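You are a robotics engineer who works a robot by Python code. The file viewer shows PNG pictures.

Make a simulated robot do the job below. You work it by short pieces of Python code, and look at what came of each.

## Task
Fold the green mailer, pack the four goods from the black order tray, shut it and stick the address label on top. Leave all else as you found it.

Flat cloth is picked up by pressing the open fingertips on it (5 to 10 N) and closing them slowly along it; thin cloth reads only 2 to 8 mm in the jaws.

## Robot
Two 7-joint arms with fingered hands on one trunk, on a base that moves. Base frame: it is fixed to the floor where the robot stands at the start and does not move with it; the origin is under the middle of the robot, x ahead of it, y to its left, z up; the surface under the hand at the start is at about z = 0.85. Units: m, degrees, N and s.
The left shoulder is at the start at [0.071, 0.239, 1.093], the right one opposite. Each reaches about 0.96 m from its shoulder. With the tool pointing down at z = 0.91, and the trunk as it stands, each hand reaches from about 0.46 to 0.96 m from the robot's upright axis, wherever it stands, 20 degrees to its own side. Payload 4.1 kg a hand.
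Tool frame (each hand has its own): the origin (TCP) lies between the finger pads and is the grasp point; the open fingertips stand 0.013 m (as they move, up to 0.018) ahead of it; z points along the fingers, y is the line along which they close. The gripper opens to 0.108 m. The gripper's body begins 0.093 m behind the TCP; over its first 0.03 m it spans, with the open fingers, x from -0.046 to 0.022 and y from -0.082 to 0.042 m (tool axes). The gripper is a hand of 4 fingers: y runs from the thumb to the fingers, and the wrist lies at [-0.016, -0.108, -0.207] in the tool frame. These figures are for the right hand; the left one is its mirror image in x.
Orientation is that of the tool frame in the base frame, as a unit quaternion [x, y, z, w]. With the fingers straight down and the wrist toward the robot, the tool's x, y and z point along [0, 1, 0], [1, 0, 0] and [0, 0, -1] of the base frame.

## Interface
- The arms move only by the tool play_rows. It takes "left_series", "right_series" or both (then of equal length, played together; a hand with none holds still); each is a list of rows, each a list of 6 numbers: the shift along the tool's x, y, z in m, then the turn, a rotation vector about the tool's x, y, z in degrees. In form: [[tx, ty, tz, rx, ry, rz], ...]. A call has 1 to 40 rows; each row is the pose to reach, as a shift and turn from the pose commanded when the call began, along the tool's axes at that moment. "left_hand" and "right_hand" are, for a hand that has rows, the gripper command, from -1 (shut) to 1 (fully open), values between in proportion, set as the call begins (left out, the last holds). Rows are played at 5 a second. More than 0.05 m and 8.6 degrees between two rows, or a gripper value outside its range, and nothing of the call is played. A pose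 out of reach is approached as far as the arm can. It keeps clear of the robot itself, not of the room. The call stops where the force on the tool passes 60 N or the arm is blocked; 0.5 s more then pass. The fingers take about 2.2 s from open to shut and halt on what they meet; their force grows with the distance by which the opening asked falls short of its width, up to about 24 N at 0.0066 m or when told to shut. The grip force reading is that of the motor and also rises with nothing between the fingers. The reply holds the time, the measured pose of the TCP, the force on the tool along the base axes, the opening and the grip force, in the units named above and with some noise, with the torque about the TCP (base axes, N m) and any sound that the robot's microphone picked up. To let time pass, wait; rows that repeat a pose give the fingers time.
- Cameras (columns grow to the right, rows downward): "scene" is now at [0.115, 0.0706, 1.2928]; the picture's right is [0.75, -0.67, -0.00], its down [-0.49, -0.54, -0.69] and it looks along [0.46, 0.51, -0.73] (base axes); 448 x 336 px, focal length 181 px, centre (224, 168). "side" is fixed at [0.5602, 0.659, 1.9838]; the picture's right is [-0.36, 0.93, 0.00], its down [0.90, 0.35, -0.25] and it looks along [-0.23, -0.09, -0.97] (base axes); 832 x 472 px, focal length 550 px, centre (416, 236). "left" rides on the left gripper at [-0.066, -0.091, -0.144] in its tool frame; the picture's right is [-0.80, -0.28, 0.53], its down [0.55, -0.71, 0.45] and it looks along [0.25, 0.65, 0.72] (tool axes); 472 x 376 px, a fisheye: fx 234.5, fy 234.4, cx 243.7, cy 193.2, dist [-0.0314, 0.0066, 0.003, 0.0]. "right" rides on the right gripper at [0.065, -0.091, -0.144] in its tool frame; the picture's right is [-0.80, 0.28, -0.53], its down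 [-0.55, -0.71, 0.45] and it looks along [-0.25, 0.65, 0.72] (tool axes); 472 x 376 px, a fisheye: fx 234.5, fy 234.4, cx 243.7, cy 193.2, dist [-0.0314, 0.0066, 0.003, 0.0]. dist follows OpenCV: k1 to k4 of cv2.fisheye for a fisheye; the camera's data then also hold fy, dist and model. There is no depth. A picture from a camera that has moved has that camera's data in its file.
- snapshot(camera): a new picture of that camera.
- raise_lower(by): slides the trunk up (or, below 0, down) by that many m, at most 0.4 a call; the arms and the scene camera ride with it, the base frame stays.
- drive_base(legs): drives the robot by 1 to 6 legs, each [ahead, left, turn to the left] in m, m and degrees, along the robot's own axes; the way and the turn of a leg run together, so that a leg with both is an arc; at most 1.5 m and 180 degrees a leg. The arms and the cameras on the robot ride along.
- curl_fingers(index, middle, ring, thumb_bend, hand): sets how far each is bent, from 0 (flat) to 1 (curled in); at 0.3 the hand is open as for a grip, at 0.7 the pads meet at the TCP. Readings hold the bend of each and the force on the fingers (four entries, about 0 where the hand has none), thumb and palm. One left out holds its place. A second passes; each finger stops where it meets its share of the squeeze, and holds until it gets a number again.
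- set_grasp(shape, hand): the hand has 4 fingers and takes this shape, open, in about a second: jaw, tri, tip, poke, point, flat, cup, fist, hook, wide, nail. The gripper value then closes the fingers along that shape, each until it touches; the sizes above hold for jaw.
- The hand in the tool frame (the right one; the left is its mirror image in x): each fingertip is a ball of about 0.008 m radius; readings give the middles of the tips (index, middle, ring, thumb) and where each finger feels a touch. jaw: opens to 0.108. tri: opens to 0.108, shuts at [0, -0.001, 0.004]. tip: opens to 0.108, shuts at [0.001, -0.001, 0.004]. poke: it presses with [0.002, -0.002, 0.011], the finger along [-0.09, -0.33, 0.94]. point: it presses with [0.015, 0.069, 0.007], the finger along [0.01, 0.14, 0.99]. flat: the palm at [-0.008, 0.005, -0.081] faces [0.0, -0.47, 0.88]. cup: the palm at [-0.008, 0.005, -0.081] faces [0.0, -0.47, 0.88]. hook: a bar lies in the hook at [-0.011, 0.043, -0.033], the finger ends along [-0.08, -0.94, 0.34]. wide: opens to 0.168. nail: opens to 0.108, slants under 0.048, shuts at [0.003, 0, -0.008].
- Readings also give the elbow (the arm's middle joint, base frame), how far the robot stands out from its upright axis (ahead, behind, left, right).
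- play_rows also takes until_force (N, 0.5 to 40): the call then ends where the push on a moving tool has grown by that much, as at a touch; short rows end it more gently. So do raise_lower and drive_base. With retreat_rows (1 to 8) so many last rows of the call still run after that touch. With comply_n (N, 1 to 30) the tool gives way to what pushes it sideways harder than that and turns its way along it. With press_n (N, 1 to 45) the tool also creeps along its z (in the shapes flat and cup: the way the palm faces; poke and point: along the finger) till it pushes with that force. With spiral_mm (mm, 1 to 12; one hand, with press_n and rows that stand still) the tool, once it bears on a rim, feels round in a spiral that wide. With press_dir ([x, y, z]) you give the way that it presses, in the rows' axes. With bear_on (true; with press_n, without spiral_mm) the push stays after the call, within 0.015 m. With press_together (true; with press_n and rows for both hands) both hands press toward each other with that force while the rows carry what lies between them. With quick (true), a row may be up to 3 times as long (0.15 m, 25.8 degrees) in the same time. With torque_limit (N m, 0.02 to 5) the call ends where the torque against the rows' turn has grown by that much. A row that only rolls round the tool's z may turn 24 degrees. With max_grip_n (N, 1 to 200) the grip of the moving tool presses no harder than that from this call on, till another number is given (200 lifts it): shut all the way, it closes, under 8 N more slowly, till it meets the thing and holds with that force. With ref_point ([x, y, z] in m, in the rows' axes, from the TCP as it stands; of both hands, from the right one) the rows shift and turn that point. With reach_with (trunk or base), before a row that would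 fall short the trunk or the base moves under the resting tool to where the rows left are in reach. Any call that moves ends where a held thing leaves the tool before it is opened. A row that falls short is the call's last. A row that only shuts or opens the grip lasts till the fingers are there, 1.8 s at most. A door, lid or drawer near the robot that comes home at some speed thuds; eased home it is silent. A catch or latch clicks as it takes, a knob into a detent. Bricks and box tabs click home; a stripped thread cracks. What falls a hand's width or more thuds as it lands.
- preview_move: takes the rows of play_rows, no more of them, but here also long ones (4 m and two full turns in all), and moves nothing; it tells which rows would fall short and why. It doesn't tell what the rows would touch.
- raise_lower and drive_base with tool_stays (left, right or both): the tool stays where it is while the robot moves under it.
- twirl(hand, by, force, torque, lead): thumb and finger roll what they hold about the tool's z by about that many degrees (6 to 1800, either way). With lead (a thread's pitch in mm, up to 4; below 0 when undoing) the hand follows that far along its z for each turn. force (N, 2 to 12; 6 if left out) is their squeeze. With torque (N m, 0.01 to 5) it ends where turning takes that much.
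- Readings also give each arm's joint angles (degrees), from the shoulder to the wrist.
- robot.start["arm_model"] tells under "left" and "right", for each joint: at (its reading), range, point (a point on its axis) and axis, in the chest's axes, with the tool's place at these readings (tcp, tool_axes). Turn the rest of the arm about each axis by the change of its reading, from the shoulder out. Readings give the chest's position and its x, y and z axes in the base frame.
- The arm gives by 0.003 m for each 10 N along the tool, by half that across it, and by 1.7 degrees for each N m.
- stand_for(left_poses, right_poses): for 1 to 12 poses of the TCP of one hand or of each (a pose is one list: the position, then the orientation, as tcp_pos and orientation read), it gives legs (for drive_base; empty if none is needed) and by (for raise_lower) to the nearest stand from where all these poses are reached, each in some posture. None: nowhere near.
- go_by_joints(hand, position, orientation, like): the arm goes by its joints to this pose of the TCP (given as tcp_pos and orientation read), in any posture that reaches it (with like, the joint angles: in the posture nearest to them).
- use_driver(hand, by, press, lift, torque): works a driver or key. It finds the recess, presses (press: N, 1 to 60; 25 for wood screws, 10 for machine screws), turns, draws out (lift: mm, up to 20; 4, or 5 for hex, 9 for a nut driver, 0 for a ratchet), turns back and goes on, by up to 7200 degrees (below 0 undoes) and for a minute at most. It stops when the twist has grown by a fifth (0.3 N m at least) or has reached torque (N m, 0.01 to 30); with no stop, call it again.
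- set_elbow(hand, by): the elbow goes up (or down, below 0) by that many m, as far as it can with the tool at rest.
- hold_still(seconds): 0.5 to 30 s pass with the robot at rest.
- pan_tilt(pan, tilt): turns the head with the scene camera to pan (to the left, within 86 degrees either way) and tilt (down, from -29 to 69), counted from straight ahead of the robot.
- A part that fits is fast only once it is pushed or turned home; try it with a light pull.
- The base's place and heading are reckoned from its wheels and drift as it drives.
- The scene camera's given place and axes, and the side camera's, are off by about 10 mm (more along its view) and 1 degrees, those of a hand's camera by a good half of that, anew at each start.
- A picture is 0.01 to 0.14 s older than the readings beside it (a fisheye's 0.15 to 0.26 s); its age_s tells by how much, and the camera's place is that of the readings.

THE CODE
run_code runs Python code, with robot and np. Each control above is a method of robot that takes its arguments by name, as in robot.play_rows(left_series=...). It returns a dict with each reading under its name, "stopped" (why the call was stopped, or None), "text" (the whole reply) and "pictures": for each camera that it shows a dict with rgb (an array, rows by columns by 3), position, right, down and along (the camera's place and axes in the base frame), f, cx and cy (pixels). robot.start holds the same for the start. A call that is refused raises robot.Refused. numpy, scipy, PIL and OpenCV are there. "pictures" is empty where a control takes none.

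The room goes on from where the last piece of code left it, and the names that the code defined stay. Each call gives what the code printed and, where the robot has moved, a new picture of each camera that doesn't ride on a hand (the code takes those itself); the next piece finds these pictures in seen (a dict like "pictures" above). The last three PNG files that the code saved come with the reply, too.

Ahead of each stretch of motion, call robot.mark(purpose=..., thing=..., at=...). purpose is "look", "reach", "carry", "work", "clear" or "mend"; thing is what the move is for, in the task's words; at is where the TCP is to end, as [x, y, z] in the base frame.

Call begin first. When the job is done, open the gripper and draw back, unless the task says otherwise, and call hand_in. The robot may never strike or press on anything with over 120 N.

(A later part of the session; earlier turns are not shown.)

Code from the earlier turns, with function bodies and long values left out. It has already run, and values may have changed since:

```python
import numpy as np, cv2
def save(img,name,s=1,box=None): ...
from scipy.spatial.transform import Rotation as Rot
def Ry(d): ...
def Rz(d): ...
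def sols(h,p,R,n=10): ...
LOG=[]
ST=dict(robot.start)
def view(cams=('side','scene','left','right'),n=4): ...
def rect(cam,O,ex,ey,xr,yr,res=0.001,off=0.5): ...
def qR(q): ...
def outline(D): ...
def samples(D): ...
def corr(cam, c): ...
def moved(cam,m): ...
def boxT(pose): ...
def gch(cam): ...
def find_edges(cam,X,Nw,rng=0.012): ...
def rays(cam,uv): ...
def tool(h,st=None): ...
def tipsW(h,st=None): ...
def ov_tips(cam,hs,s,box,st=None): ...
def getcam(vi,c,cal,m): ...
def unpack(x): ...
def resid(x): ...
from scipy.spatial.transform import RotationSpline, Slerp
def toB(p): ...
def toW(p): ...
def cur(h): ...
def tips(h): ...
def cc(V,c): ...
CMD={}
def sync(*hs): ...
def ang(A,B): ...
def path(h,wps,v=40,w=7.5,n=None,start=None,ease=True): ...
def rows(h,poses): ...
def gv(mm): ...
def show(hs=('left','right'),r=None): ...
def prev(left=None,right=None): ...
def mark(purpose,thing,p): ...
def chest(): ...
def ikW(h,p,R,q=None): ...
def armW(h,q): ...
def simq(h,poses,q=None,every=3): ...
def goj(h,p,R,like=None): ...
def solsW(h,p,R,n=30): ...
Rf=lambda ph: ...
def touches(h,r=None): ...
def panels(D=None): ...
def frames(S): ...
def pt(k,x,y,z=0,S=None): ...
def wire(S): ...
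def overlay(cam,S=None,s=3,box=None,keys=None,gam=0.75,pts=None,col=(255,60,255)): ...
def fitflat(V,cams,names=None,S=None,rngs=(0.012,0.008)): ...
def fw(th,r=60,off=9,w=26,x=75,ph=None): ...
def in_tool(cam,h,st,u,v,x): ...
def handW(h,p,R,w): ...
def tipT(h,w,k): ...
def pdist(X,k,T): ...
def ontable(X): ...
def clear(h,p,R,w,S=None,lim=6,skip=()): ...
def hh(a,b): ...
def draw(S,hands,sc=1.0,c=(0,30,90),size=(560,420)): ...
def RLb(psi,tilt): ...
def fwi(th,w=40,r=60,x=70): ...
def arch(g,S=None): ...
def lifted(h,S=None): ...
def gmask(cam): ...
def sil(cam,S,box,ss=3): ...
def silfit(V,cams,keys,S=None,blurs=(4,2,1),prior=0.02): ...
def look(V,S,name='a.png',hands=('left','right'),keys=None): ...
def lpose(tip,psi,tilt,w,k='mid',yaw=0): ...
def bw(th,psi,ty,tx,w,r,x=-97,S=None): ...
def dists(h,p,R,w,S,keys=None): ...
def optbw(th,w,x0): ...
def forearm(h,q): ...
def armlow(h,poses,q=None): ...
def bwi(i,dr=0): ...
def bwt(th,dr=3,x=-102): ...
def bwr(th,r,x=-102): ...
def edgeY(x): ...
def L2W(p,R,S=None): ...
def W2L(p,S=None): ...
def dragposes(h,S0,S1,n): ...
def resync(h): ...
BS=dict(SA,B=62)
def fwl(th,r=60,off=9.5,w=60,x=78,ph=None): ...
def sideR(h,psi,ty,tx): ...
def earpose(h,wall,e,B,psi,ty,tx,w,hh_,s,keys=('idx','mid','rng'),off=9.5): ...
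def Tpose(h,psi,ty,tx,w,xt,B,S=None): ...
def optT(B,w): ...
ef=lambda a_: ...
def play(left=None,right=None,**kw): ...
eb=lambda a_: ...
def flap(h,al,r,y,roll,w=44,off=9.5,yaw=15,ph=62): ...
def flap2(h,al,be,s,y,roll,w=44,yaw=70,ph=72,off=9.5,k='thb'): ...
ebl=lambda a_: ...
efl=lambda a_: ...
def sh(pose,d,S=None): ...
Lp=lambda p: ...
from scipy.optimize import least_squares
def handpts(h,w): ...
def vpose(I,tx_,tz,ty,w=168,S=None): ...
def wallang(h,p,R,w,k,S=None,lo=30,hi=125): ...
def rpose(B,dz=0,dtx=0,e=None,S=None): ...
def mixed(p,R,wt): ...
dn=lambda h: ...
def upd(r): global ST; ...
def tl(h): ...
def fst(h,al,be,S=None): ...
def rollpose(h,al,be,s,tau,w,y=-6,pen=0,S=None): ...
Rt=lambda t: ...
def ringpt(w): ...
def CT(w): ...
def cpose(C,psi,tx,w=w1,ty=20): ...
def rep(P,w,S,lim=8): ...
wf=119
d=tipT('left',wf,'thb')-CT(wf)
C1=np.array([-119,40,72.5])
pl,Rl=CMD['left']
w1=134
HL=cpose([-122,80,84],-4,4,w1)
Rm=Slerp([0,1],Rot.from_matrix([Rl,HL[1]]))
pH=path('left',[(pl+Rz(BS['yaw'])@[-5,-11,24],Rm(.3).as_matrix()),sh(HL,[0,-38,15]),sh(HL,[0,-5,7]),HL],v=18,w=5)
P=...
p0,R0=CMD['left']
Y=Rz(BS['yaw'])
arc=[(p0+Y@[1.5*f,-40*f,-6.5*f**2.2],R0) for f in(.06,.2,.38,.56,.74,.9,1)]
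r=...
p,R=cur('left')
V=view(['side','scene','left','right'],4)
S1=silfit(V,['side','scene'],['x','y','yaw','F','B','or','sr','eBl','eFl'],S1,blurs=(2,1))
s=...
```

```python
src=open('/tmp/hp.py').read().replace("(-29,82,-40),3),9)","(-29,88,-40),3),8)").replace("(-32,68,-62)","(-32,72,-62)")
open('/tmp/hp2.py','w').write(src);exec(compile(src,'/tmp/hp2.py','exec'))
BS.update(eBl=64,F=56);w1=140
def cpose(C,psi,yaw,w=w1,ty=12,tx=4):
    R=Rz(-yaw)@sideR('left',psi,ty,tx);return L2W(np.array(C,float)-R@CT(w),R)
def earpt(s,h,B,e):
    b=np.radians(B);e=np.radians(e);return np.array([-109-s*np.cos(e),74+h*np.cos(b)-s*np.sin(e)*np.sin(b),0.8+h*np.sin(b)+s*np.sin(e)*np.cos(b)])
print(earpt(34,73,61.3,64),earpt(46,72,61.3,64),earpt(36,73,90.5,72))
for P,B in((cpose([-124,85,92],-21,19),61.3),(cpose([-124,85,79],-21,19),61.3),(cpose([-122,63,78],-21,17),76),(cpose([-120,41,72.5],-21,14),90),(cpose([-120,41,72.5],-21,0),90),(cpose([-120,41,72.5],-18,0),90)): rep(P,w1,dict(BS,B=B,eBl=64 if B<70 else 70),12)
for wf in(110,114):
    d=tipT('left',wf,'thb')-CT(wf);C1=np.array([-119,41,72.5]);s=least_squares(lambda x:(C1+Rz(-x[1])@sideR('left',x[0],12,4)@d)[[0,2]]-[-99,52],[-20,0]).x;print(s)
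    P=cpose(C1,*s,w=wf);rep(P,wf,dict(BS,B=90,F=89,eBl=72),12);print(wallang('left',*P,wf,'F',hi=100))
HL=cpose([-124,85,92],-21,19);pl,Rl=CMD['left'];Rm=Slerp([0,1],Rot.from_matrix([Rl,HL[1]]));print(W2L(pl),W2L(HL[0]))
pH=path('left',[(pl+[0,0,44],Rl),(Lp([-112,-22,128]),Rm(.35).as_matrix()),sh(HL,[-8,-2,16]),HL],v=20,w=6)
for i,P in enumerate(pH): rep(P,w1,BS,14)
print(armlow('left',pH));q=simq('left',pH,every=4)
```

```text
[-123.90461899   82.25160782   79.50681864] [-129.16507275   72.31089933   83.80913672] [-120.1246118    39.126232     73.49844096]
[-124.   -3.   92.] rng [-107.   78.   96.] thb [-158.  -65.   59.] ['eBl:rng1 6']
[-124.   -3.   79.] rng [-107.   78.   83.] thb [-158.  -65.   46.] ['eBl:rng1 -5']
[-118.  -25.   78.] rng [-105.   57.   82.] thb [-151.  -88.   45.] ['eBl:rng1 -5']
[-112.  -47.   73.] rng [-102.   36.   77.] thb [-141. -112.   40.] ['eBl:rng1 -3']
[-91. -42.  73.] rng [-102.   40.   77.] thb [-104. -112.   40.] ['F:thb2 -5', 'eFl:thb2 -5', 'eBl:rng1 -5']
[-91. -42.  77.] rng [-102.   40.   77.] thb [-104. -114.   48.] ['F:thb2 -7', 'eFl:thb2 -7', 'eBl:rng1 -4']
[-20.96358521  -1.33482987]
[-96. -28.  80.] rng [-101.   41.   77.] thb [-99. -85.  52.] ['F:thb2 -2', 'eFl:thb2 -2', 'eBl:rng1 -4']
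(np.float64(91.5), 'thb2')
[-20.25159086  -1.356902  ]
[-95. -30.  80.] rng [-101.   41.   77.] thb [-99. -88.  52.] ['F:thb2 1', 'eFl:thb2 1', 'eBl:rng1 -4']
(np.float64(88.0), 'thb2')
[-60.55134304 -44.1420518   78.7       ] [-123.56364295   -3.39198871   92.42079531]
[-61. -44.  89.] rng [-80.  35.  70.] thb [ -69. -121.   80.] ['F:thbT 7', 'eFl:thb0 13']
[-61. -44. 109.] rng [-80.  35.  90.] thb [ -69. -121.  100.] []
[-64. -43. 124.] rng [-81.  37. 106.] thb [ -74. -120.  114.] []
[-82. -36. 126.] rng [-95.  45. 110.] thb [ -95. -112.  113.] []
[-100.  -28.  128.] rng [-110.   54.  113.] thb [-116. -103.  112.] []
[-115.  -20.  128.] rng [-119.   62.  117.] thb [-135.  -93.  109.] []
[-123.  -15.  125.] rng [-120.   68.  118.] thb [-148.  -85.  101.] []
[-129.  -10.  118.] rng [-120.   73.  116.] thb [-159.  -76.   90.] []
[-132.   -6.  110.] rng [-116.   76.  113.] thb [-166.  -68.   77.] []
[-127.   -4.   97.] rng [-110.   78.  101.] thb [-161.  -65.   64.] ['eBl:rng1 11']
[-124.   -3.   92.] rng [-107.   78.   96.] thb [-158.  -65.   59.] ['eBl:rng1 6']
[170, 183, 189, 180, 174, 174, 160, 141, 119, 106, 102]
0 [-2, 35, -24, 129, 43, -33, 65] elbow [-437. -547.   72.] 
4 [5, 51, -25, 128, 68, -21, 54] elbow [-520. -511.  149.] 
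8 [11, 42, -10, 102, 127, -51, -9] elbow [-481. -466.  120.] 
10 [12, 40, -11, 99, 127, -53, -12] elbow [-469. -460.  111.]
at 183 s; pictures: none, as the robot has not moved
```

```python
mark('mend','back-left ear of the green mailer',HL[0])
r=play(left=pH,left_hand=w1/84-1)
V=view(['side','scene','left','right'],4)
S1=silfit(V,['side','scene'],['x','y','yaw','F','B','or'],BS,blurs=(2,1))
BS.update(S1);print(W2L(tips('left')).round(1),tl('left'),tl('right'),ST['right_finger forces'])
p,R=cur('left');ct=p+R@CT(w1);print('CT',W2L(ct))
look(V,S1)
save(np.hstack([overlay(cc(V,'side'),S1,9,(445,140,525,215),keys=['eBl'],pts=[ct]),overlay(cc(V,'scene'),S1,15,(160,145,210,190),keys=['eBl'],pts=[ct])]),'d.png')
```

```text
| time: 186.1
  | right_touch: [-, [-0.0096, 0.0599, -0.0078], -, -]
  | left joints allow a turn about the tool's z of: [90.0, -210.0]
left p [-172.4  -82.1   91.4] dcmd [-2.1 -1.  -1. ] 0.2 F [-0.7 -0.7 -0.2] w 138.7 ff [0.1, 0.1, 0.1, 0.0, 0.0, 0.0] q [11, 40, -10, 100, 126, -53, -11]
   tips [[-156.0, -14.7, 126.7], [-156.9, -6.8, 110.3], [-161.9, 0.9, 95.1], [-200.2, -145.3, 58.8]]
{'x': -50.9, 'y': -66.7, 'yaw': 4.6, 'F': 52.3, 'B': 60.9, 'or': 72.4}
[[-100.6   60.3  126.7]
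 [-100.9   68.2  110.3]
 [-105.2   76.3   95.1]
 [-155.1  -66.3   58.8]] [] [None, [148.3, -6.9, 157.1], None, None] [0.0, 0.4, 0.1, 0.0, 0.0, 0.1]
CT [-123.70680125   82.8210997    91.09470202]
at 186 s; pictures: scene, side, a.png, ha.png, d.png
```

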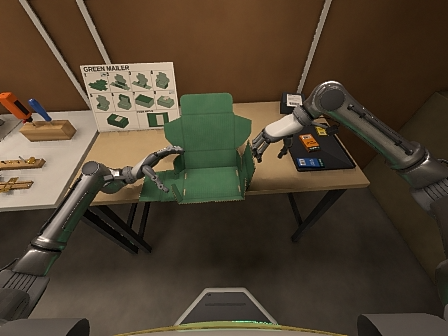

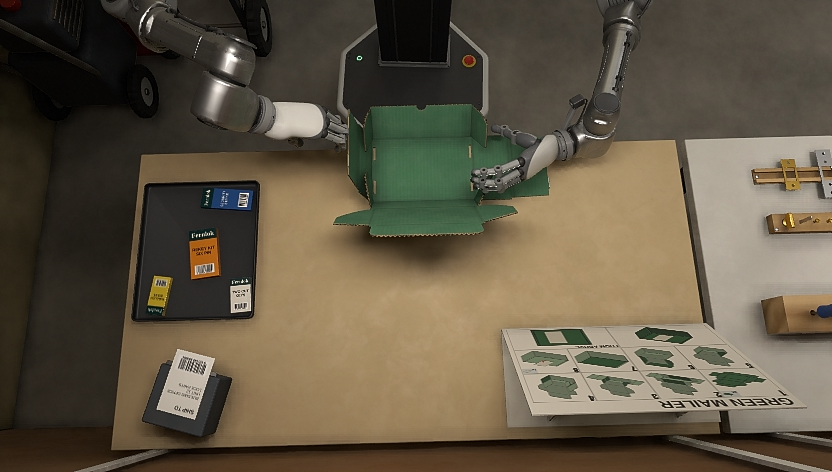

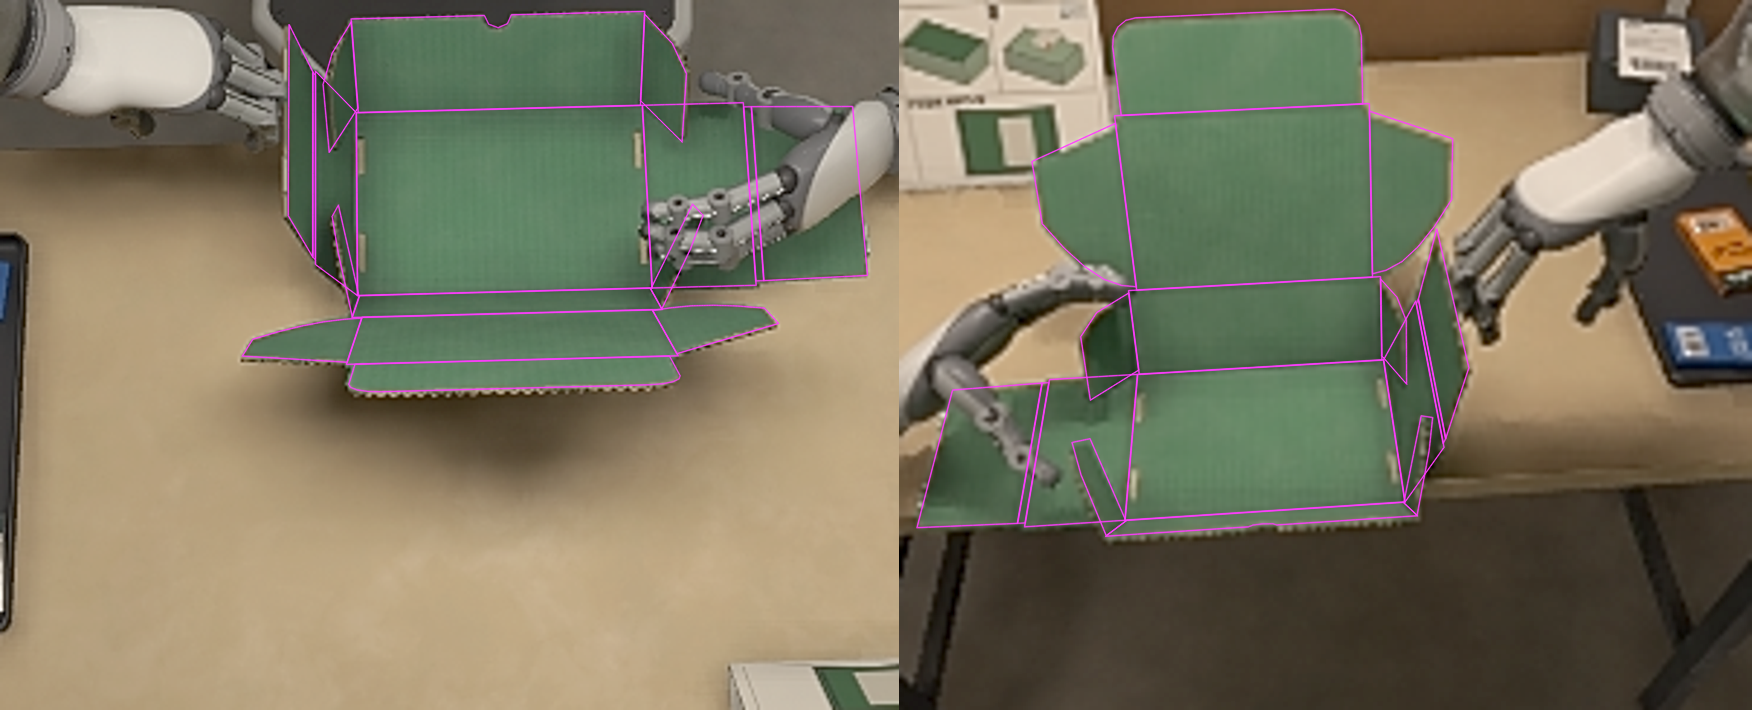

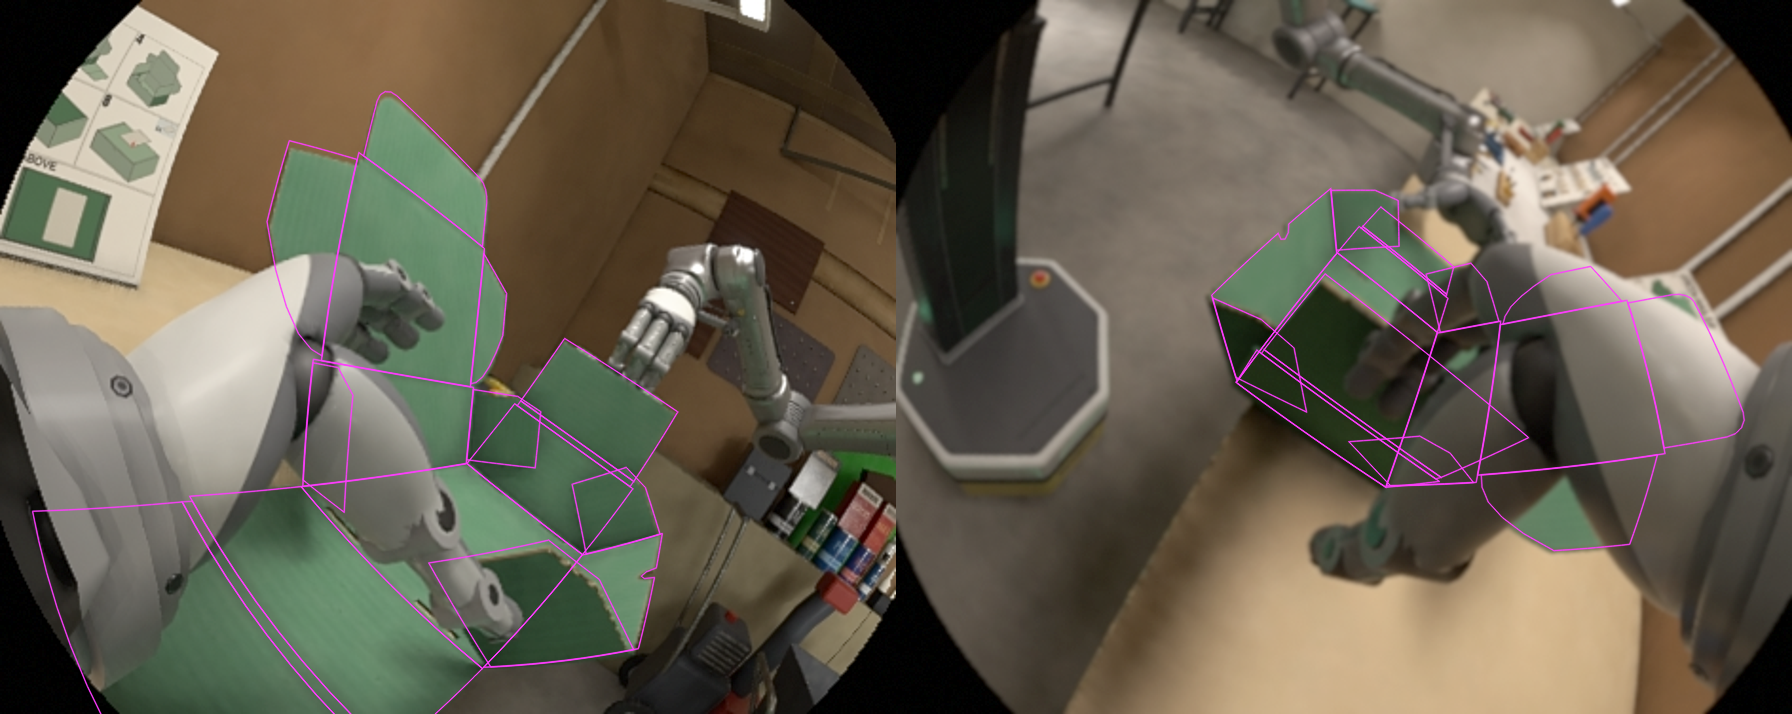

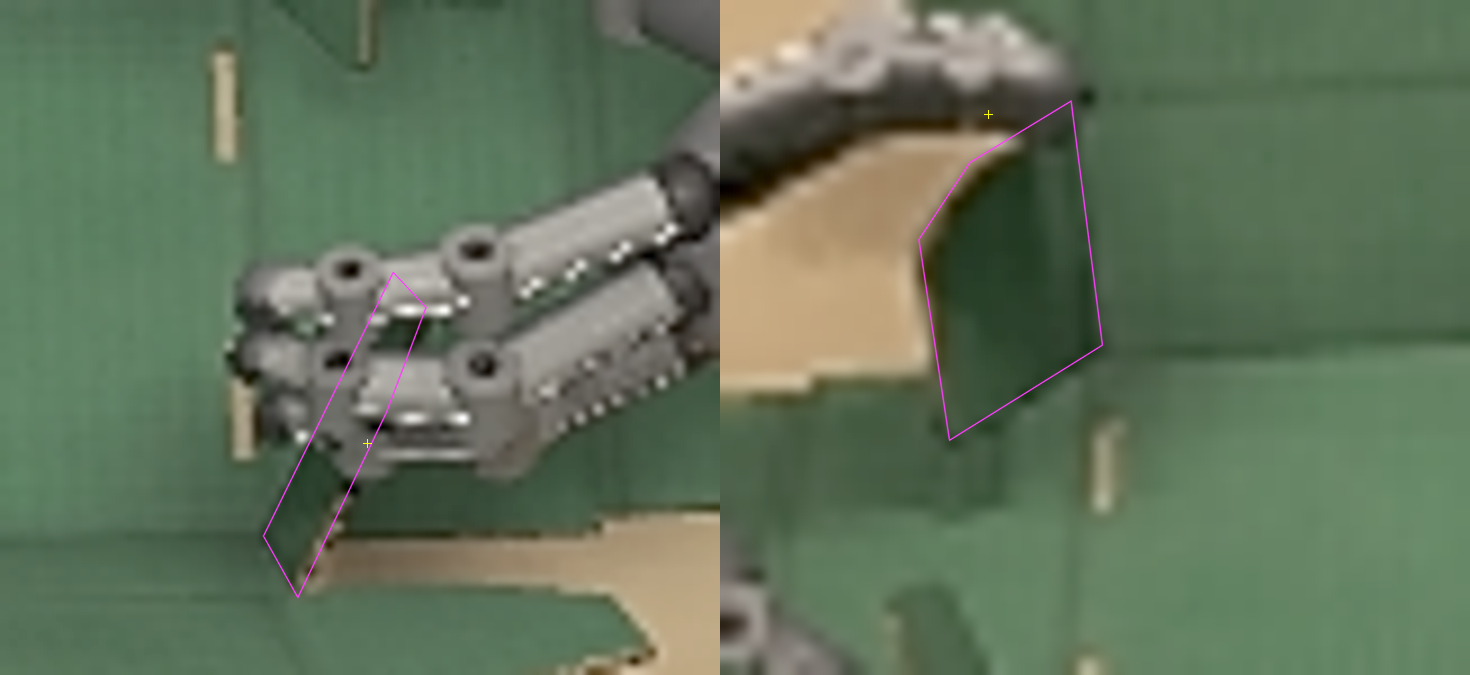

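```python
p0,R0=CMD['left'];Y=Rz(BS['yaw'])
mark('reach','back-left ear of the green mailer',p0-[0,0,12])
r=play(left=[(p0+[0,0,-4],R0)]+[(p0+[0,0,-6],R0)]*4,press_n=4,press_dir=dn('left'),bear_on=True)
print(W2L(cur('left')[0]+cur('left')[1]@CT(w1)).round(1),tl('left'))
ok=ST['left_finger forces'][2]>2
V=view(['side','scene','left'],2)
S1=silfit(V,['side','scene'],['x','y','yaw','F','B','or'],BS,blurs=(2,1))
BS.update(S1);p,R=cur('left');ct=p+R@CT(w1);print(ok,W2L(ct))
save(np.hstack([overlay(cc(V,'side'),S1,9,(445,140,525,215),keys=['eBl'],pts=[ct]),overlay(cc(V,'scene'),S1,15,(160,145,210,190),keys=['eBl'],pts=[ct])]),'d.png')
```

```text
| time: 187.6
  | left joints allow a turn about the tool's z of: [90.0, -210.0]
left p [-171.4  -81.5   81.1] dcmd [0. 0. 0.] 0.0 F [0.4 0.1 0.5] w 138.7 ff [0.1, 0.0, 0.1, 0.1, 0.1, 0.1] q [11, 39, -10, 98, 126, -54, -13]
   tips [[-154.8, -14.2, 116.5], [-155.8, -6.3, 100.1], [-160.8, 1.4, 85.0], [-199.3, -144.7, 48.5]]
[-122.6   83.3   81. ] []
{'x': -51.8, 'y': -67.5, 'yaw': 4.4, 'F': 52.7, 'B': 60.7, 'or': 71.9}
False [-121.94414125   83.55451237   80.98762888]
at 188 s; pictures: scene, side, d.png
```

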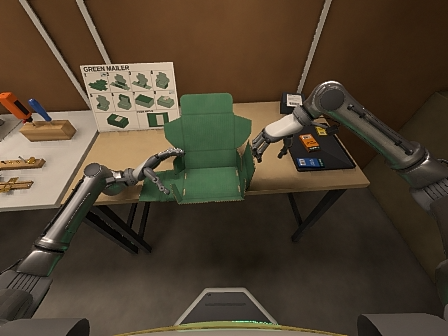

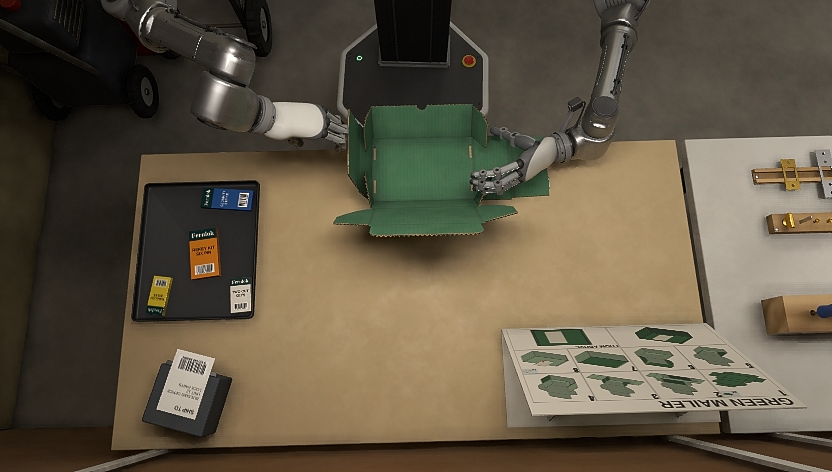

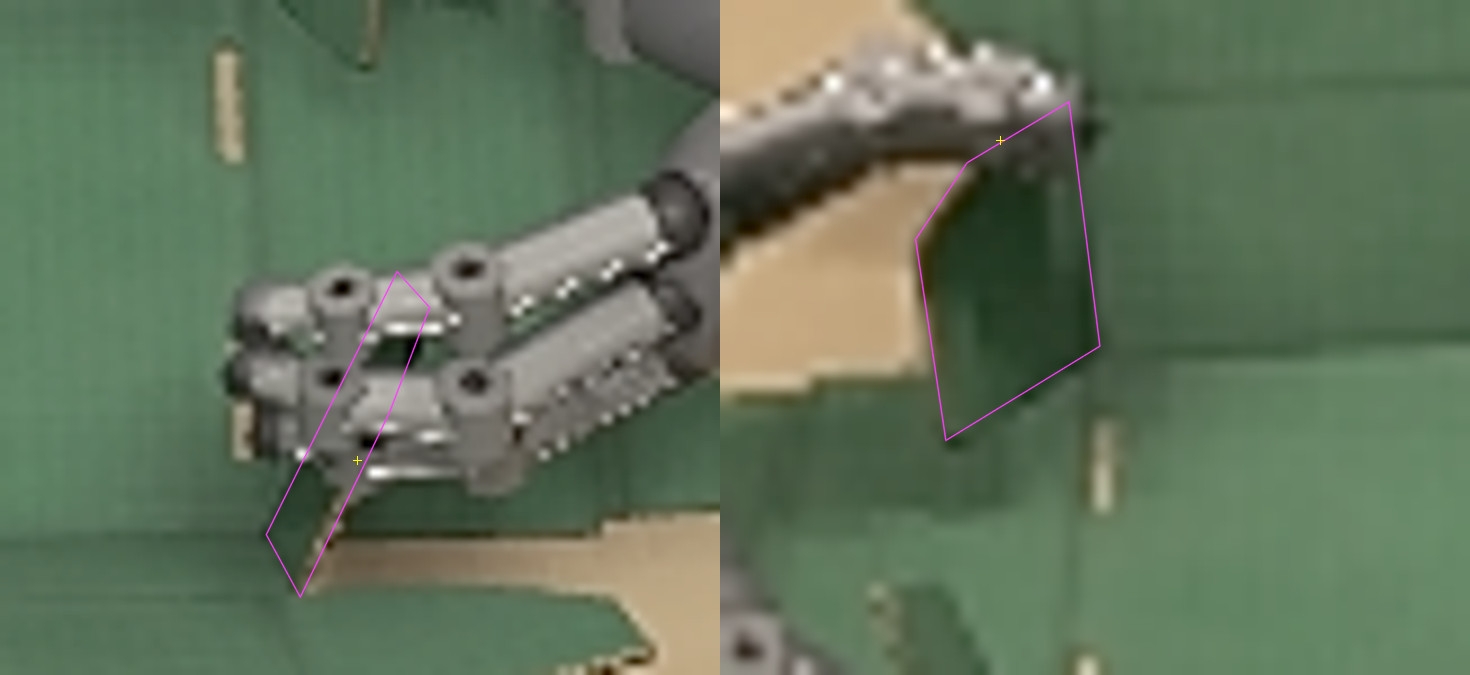

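```python
p0,R0=CMD['left']
r=play(left=[(p0+[0,0,-2.5],R0)]*5,press_n=4,press_dir=dn('left'),bear_on=True)
print(W2L(cur('left')[0]+cur('left')[1]@CT(w1)).round(1),tl('left'))
V=view(['side','scene','left'],2)
S1=silfit(V,['side','scene'],['x','y','yaw','F','B','or'],BS,blurs=(2,1))
BS.update(S1);p,R=cur('left');ct=p+R@CT(w1);print(W2L(ct))
save(np.hstack([overlay(cc(V,'side'),S1,9,(445,140,525,215),keys=['eBl'],pts=[ct]),overlay(cc(V,'scene'),S1,15,(160,145,210,190),keys=['eBl'],pts=[ct])]),'d.png')
```

```text
| time: 188.9
  | left_touch: [-, -, [0.033, 0.0748, -0.0291], -]
  | left joints allow a turn about the tool's z of: [80.0, -210.0]
left p [-172.   -81.1   76.5] dcmd [-0.4  0.2  0.5] 0.0 F [-0.8  1.1  3. ] w 138.7 ff [0.0, 0.0, 3.1, 0.0, 0.0, 0.1] q [11, 38, -10, 98, 126, -55, -14]
   tips [[-155.5, -14.0, 112.3], [-156.6, -6.0, 96.1], [-162.6, 2.2, 81.6], [-199.8, -144.1, 43.5]]
[-122.7   84.    77. ] [None, None, [-124.3, 82.3, 79.3], None]
{'x': -52.0, 'y': -67.9, 'yaw': 4.2, 'F': 52.8, 'B': 60.7, 'or': 71.9}
[-122.72417029   83.95728432   76.97644928]
at 189 s; pictures: scene, side, d.png
```

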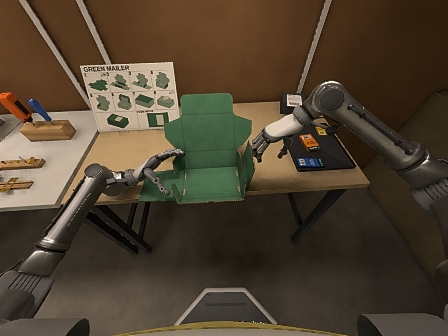

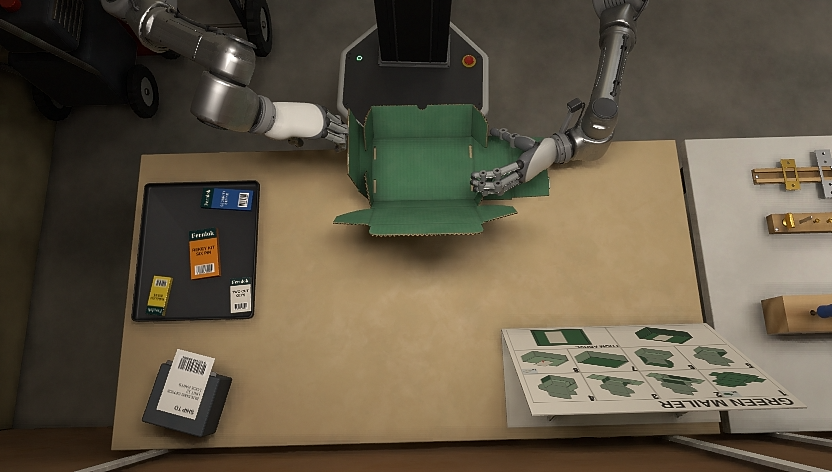

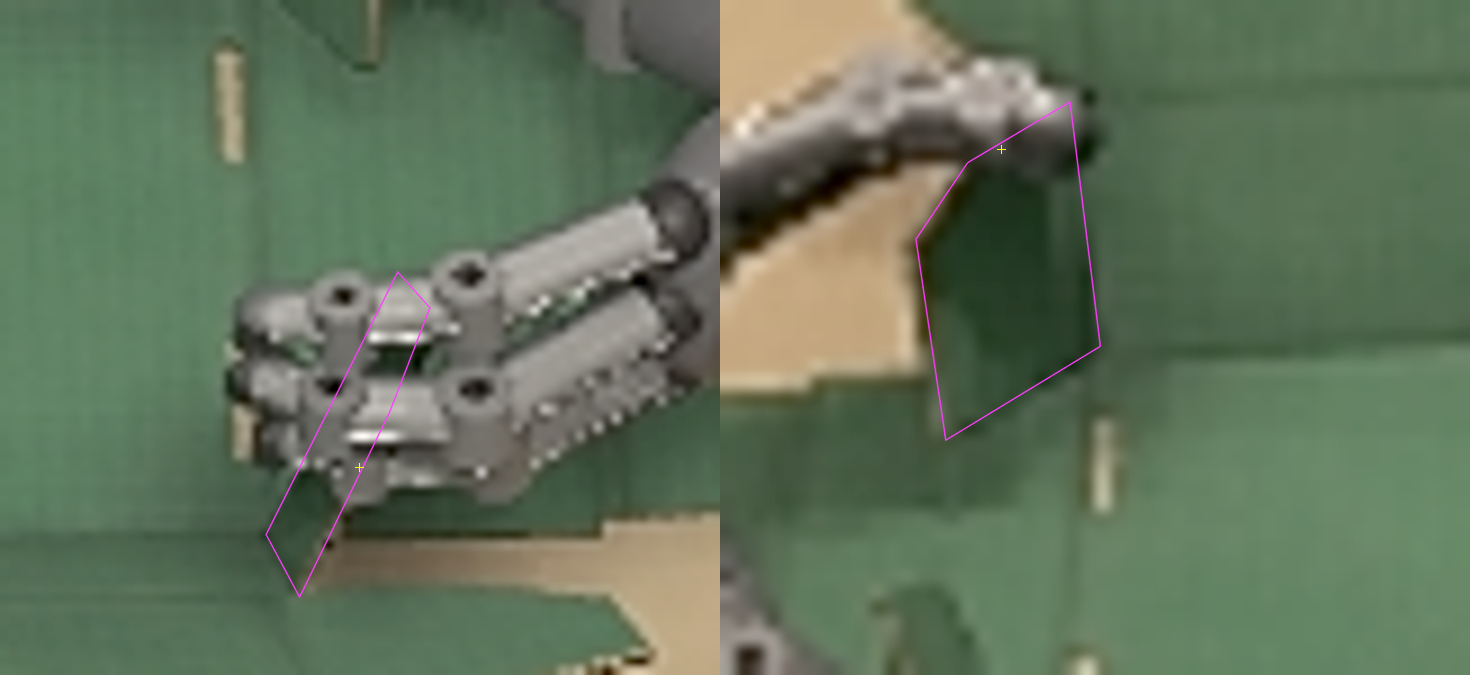

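```python
AX=np.array([28.5,76.5,-29.])
def apose(C,psi,yaw,ax=AX,ty=12,tx=4):
    R=Rz(-yaw)@sideR('left',psi,ty,tx);return L2W(np.array(C,float)-R@ax,R)
p0,R0=CMD['left'];A0=W2L(p0+R0@AX);print(A0,ang(R0,apose(A0,-21,18)[1]))
A1_=np.array([-120.5,39.5,A0[2]-7.2])
for ps,yw in((-30,12),(-30,4),(-30,0),(-33,0),(-26,0),(-21,0)):
    P=apose(A1_+[0,0,2.5],ps,yw);rep(P,139,dict(BS,B=90.5,eBl=70),12);print('   ',wallang('left',*P,139,'F',hi=95))
arc=[]
for f in(.05,.16,.3,.45,.6,.75,.89,1):
    ph=np.radians(6-30*f);arc.append(apose([A0[0]+f*(A1_[0]-A0[0]),A0[1]+f*(A1_[1]-A0[1]),A0[2]+79*(np.cos(ph)-np.cos(np.radians(6)))-1.5*min(1,2*f)],-21-9*f,18-6*f))
print(armlow('left',arc));q=simq('left',arc,every=7)
mark('work','raise the back wall of the green mailer by its ear',arc[-1][0])
r=play(left=arc+arc[-1:]*2,press_n=6,press_dir=dn('left'),bear_on=True)
p,R=cur('left');print(W2L(p+R@AX).round(1),W2L(tips('left')).round(1),tl('left'))
V=view(['side','scene','left','right'],3)
S1=silfit(V,['side','scene'],['x','y','yaw','F','or'],dict(BS,B=89.5,eBl=68),blurs=(2,1))
look(V,S1)
```

```text
[-122.72716102   81.67797278   82.76792237] 0.14508986167667107
[-109.  -44.   59.] rng [-102.   37.   75.] thb [-134. -103.   15.] ['eBl:rng1 -5', 'il:wrist0 5', 'table:wrist0 3']
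    None
[-97. -42.  59.] rng [-102.   40.   75.] thb [-114. -104.   15.] ['F:thb2 5', 'eFl:thb2 5', 'eBl:rng1 -5', 'il:wrist0 10']
    (np.float64(40.0), 'thb2')
[-91. -40.  59.] rng [-102.   41.   75.] thb [-104. -103.   15.] ['F:thb2 -2', 'eFl:thb2 -2', 'eBl:rng1 -6']
    (np.float64(57.5), 'thb2')
[-91. -39.  55.] rng [-102.   41.   75.] thb [-104. -100.    8.] ['F:thb2 -0', 'eFl:thb2 -0', 'eBl:rng1 -6', 'il:wrist0 7']
    (np.float64(54.5), 'thb2')
[-91. -41.  64.] rng [-102.   41.   75.] thb [-104. -107.   25.] ['F:thb2 -4', 'eFl:thb2 -4', 'eBl:rng1 -5']
    (np.float64(60.5), 'thb2')
[-91. -42.  71.] rng [-102.   40.   75.] thb [-104. -111.   38.] ['F:thb2 -7', 'eFl:thb2 -7', 'eBl:rng1 -5']
    (np.float64(64.0), 'thb2')
[86, 84, 81, 78, 74, 70, 67, 65]
0 [10, 38, -10, 97, 126, -55, -14] elbow [-459. -465.  101.] 
7 [2, 33, -6, 103, 125, -51, -25] elbow [-435. -522.   71.] 
  | time: 191.4
  | left_touch: [-, -, [0.0357, 0.0744, -0.0291], -]
  | left joints allow a turn about the tool's z of: [150.0, -30.0]
left p [-158.  -120.5   58.9] dcmd [0. 0. 0.] 0.0 F [0.1 0.5 0.7] w 138.6 ff [0.0, 0.1, 1.1, 0.0, 0.0, 0.1] q [1, 33, -6, 104, 125, -51, -24]
   tips [[-149.5, -58.2, 104.8], [-150.9, -48.0, 89.8], [-156.6, -39.0, 75.6], [-177.7, -180.0, 15.2]]
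[-121.3   38.9   78.4] [[ -96.6   16.8  104.8]
 [ -97.2   27.1   89.8]
 [-102.2   36.5   75.6]
 [-133.6 -102.6   15.2]] [None, None, [-122.6, 41.0, 71.3], None]
{'x': -52.7, 'y': -67.8, 'yaw': 4.0, 'F': 52.9, 'or': 71.7}
at 191 s; pictures: scene, side, a.png, ha.png
```

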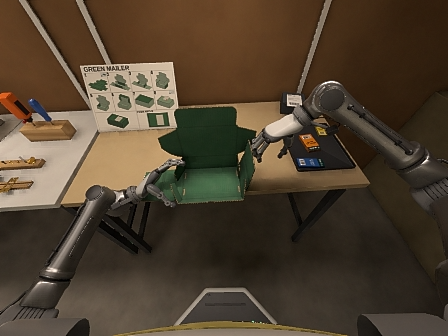

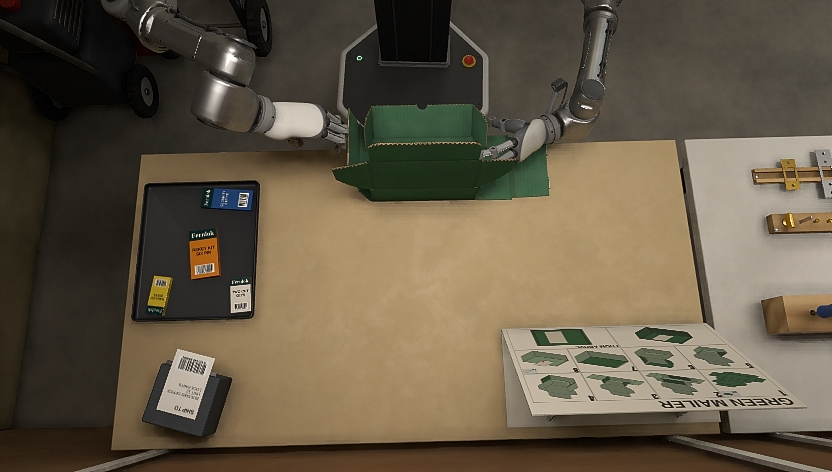

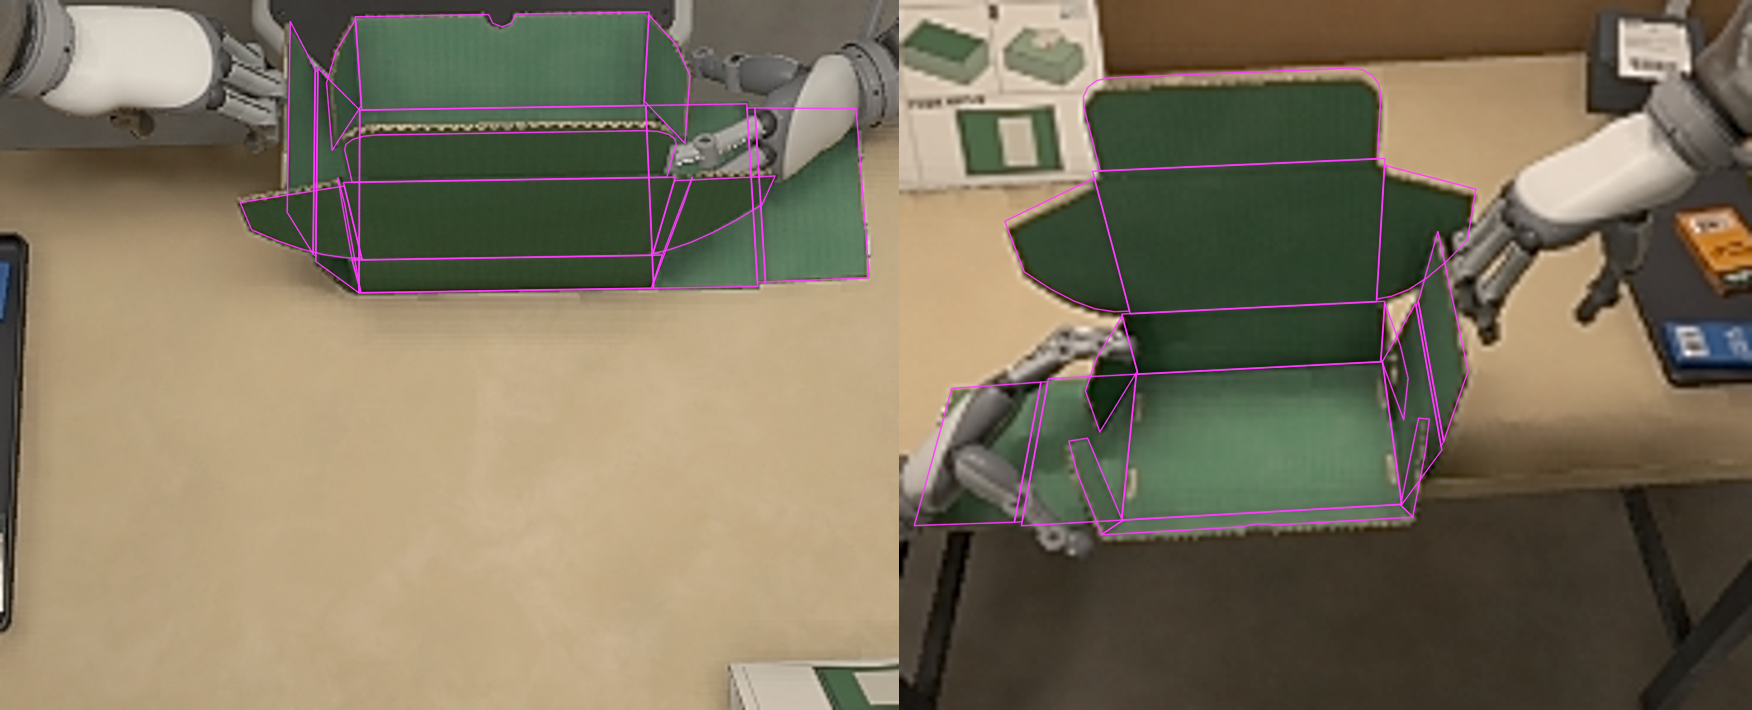

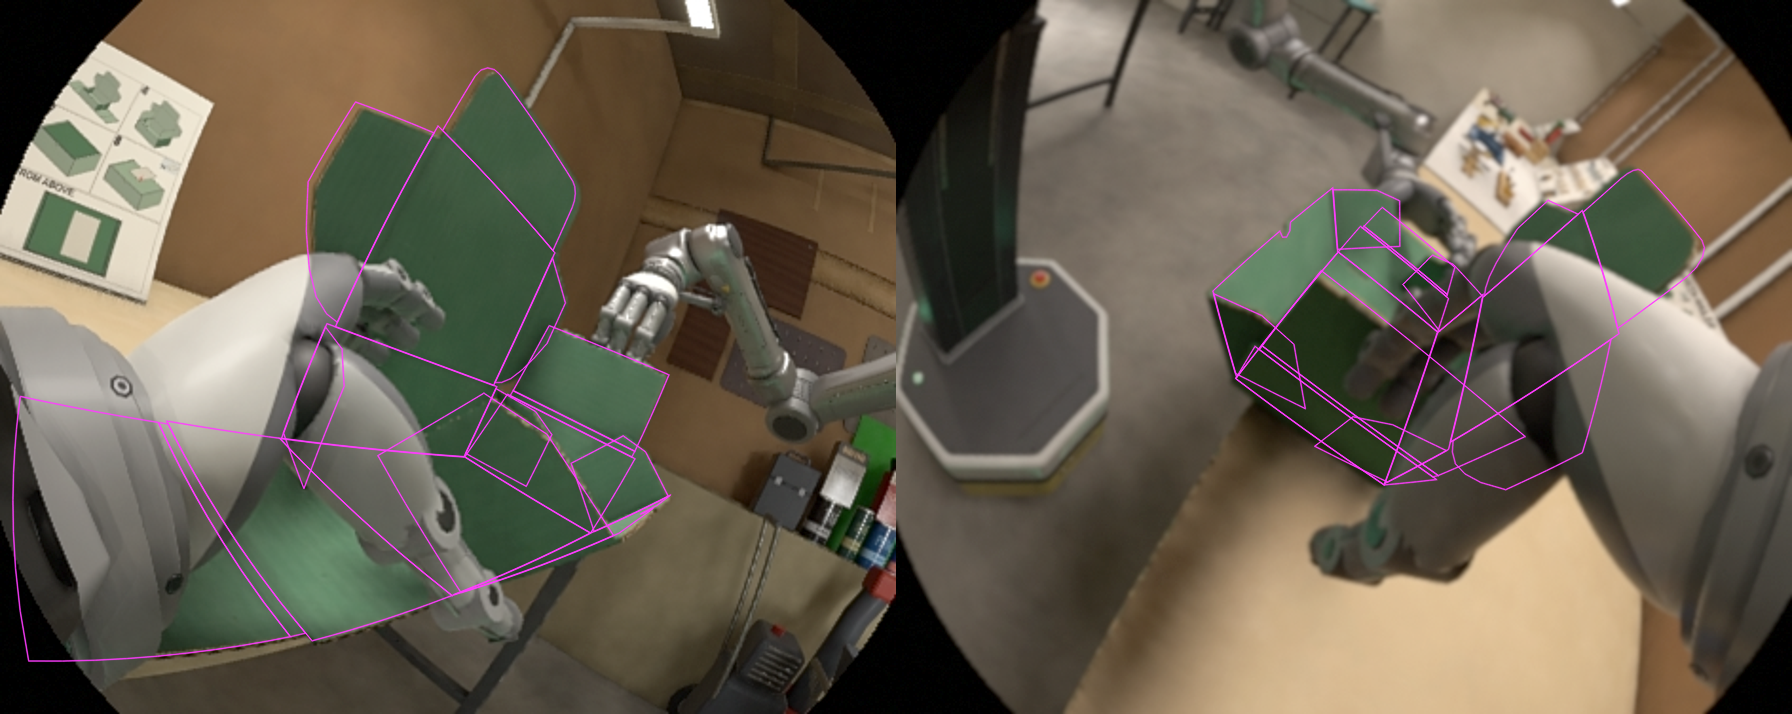

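```python
BS.update({k:S1[k] for k in('x','y','yaw','F','or')});BS.update(B=90,eBl=68)
r=upd(robot.hold_still(seconds=0.6));show(('left',),r);print(ST.get('left_still pressing with'),[l for l in r['text'].split('\n') if 'press' in l])
p,R=cur('left');print(W2L(p+R@AX).round(1),W2L(tips('left')).round(1),tl('left'))
```

```text
| time: 192.0
  | left_touch: [-, -, [0.0336, 0.077, -0.0302], -]
left p [-156.6 -118.7   57.2] dcmd [ 1.4  1.8 -1.7] 0.1 F [-0.8  0.4  1.7] w 138.7 ff [0.1, 0.1, 2.2, 0.0, 0.0, 0.0] q [2, 33, -6, 104, 125, -51, -25]
   tips [[-148.2, -56.5, 103.1], [-149.6, -46.3, 88.2], [-156.5, -37.2, 76.4], [-176.7, -177.6, 13.5]]
6 ['left_still pressing with: 6']
[-119.3   39.9   76.8] [[ -94.5   18.   103.1]
 [ -95.2   28.2   88.2]
 [-101.4   37.8   76.4]
 [-131.4 -100.9   13.5]] [None, None, [-120.9, 43.2, 73.0], None]
at 192 s; pictures: scene, side
```

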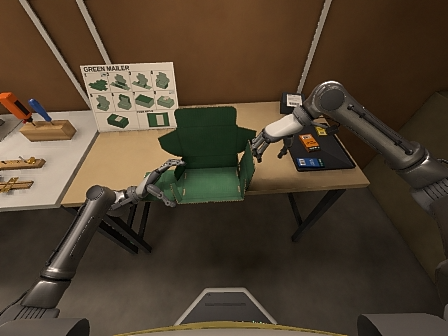

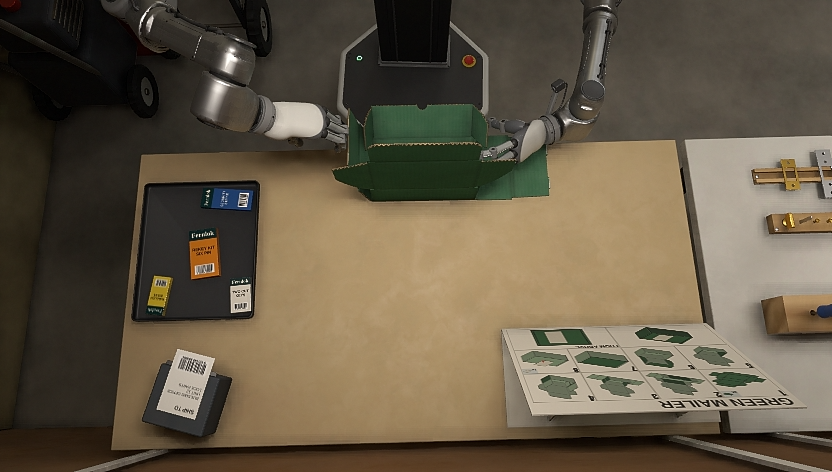

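```python
resync('left');p0,R0=CMD['left'];A0=W2L(p0+R0@AX);print(A0)
seq=[(-30,11,-2.5),(-30,7,-4),(-30.5,3,-4.5),(-30,0,-4.5),(-27.5,-1,-4.5),(-24,-1,-4.5),(-21,-1,-4.5),(-20,-1,-4.5)]
arc=[apose(A0+[0,-0.5*min(1,i),dz],ps,yw) for i,(ps,yw,dz) in enumerate(seq)]
for P in arc: rep(P,139,BS,6)
mark('work','raise the front wall of the green mailer',arc[-1][0])
r=play(left=arc)
p,R=cur('left');print(W2L(p+R@AX).round(1),W2L(tips('left')).round(1),tl('left'))
V=view(['side','scene','left','right'],3)
S1=silfit(V,['side','scene'],['x','y','yaw','F','or'],dict(BS,F=64),blurs=(2,1))
look(V,S1)
```

```text
[-118.94743522   39.96367586   76.0754757 ]
[-106.  -43.   54.] rng [-101.   38.   71.] thb [-130. -103.   11.] ['eBl:rng1 -8', 'il:wrist0 -0', 'table:wrist0 1']
[-100.  -43.   53.] rng [-100.   39.   69.] thb [-120. -104.    9.] ['eBl:rng1 -8', 'il:wrist0 1']
[-94. -41.  52.] rng [-100.   40.   69.] thb [-110. -103.    8.] ['F:thb2 5', 'eFl:thb2 5', 'eBl:rng1 -9', 'il:wrist0 4']
[-90. -40.  52.] rng [-100.   41.   69.] thb [-102. -103.    9.] ['F:thb2 0', 'eFl:thb2 0', 'eBl:rng1 -9']
[-89. -40.  56.] rng [-100.   41.   69.] thb [-100. -105.   15.] ['F:thb1 -3', 'eFl:thb1 -3', 'eBl:rng1 -9']
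[-89. -41.  61.] rng [-100.   41.   69.] thb [-100. -109.   24.] ['F:thb2 -5', 'eFl:thb2 -5', 'eBl:rng1 -9']
[-89. -41.  65.] rng [-100.   41.   68.] thb [-100. -111.   32.] ['F:thb2 -7', 'eFl:thb2 -7', 'eBl:rng1 -9']
[-89. -41.  66.] rng [-100.   41.   68.] thb [-100. -111.   35.] ['F:thb2 -8', 'eFl:thb2 -8', 'eBl:rng1 -9']
  | time: 194.1
  | left_touch: [-, -, [0.0342, 0.077, -0.0287], [0.006, -0.0667, -0.0129]]
  | right_touch: [-, [-0.0107, 0.0595, -0.0086], -, -]
  | left joints allow a turn about the tool's z of: [180.0, 0.0]
left p [-139.3 -116.7   68. ] dcmd [-1.2 -1.3  1.6] 2.2 F [-0.5  0.2  8.2] w 139.4 ff [0.0, 0.0, 8.9, 0.0, 0.5, 0.1] q [-2, 40, -16, 119, 108, -23, -4]
   tips [[-144.9, -48.1, 104.4], [-148.6, -40.7, 88.2], [-156.4, -36.5, 73.8], [-147.0, -185.9, 33.4]]
[-120.1   38.    76.5] [[ -90.6   26.1  104.4]
 [ -93.8   33.7   88.2]
 [-101.2   38.4   73.8]
 [-102.3 -111.2   33.4]] [None, None, [-121.1, 40.5, 71.4], [-107.5, -103.1, 41.6]]
{'x': -53.0, 'y': -68.1, 'yaw': 3.9, 'F': 58.6, 'or': 71.6}
at 194 s; pictures: scene, side, a.png, ha.png
```

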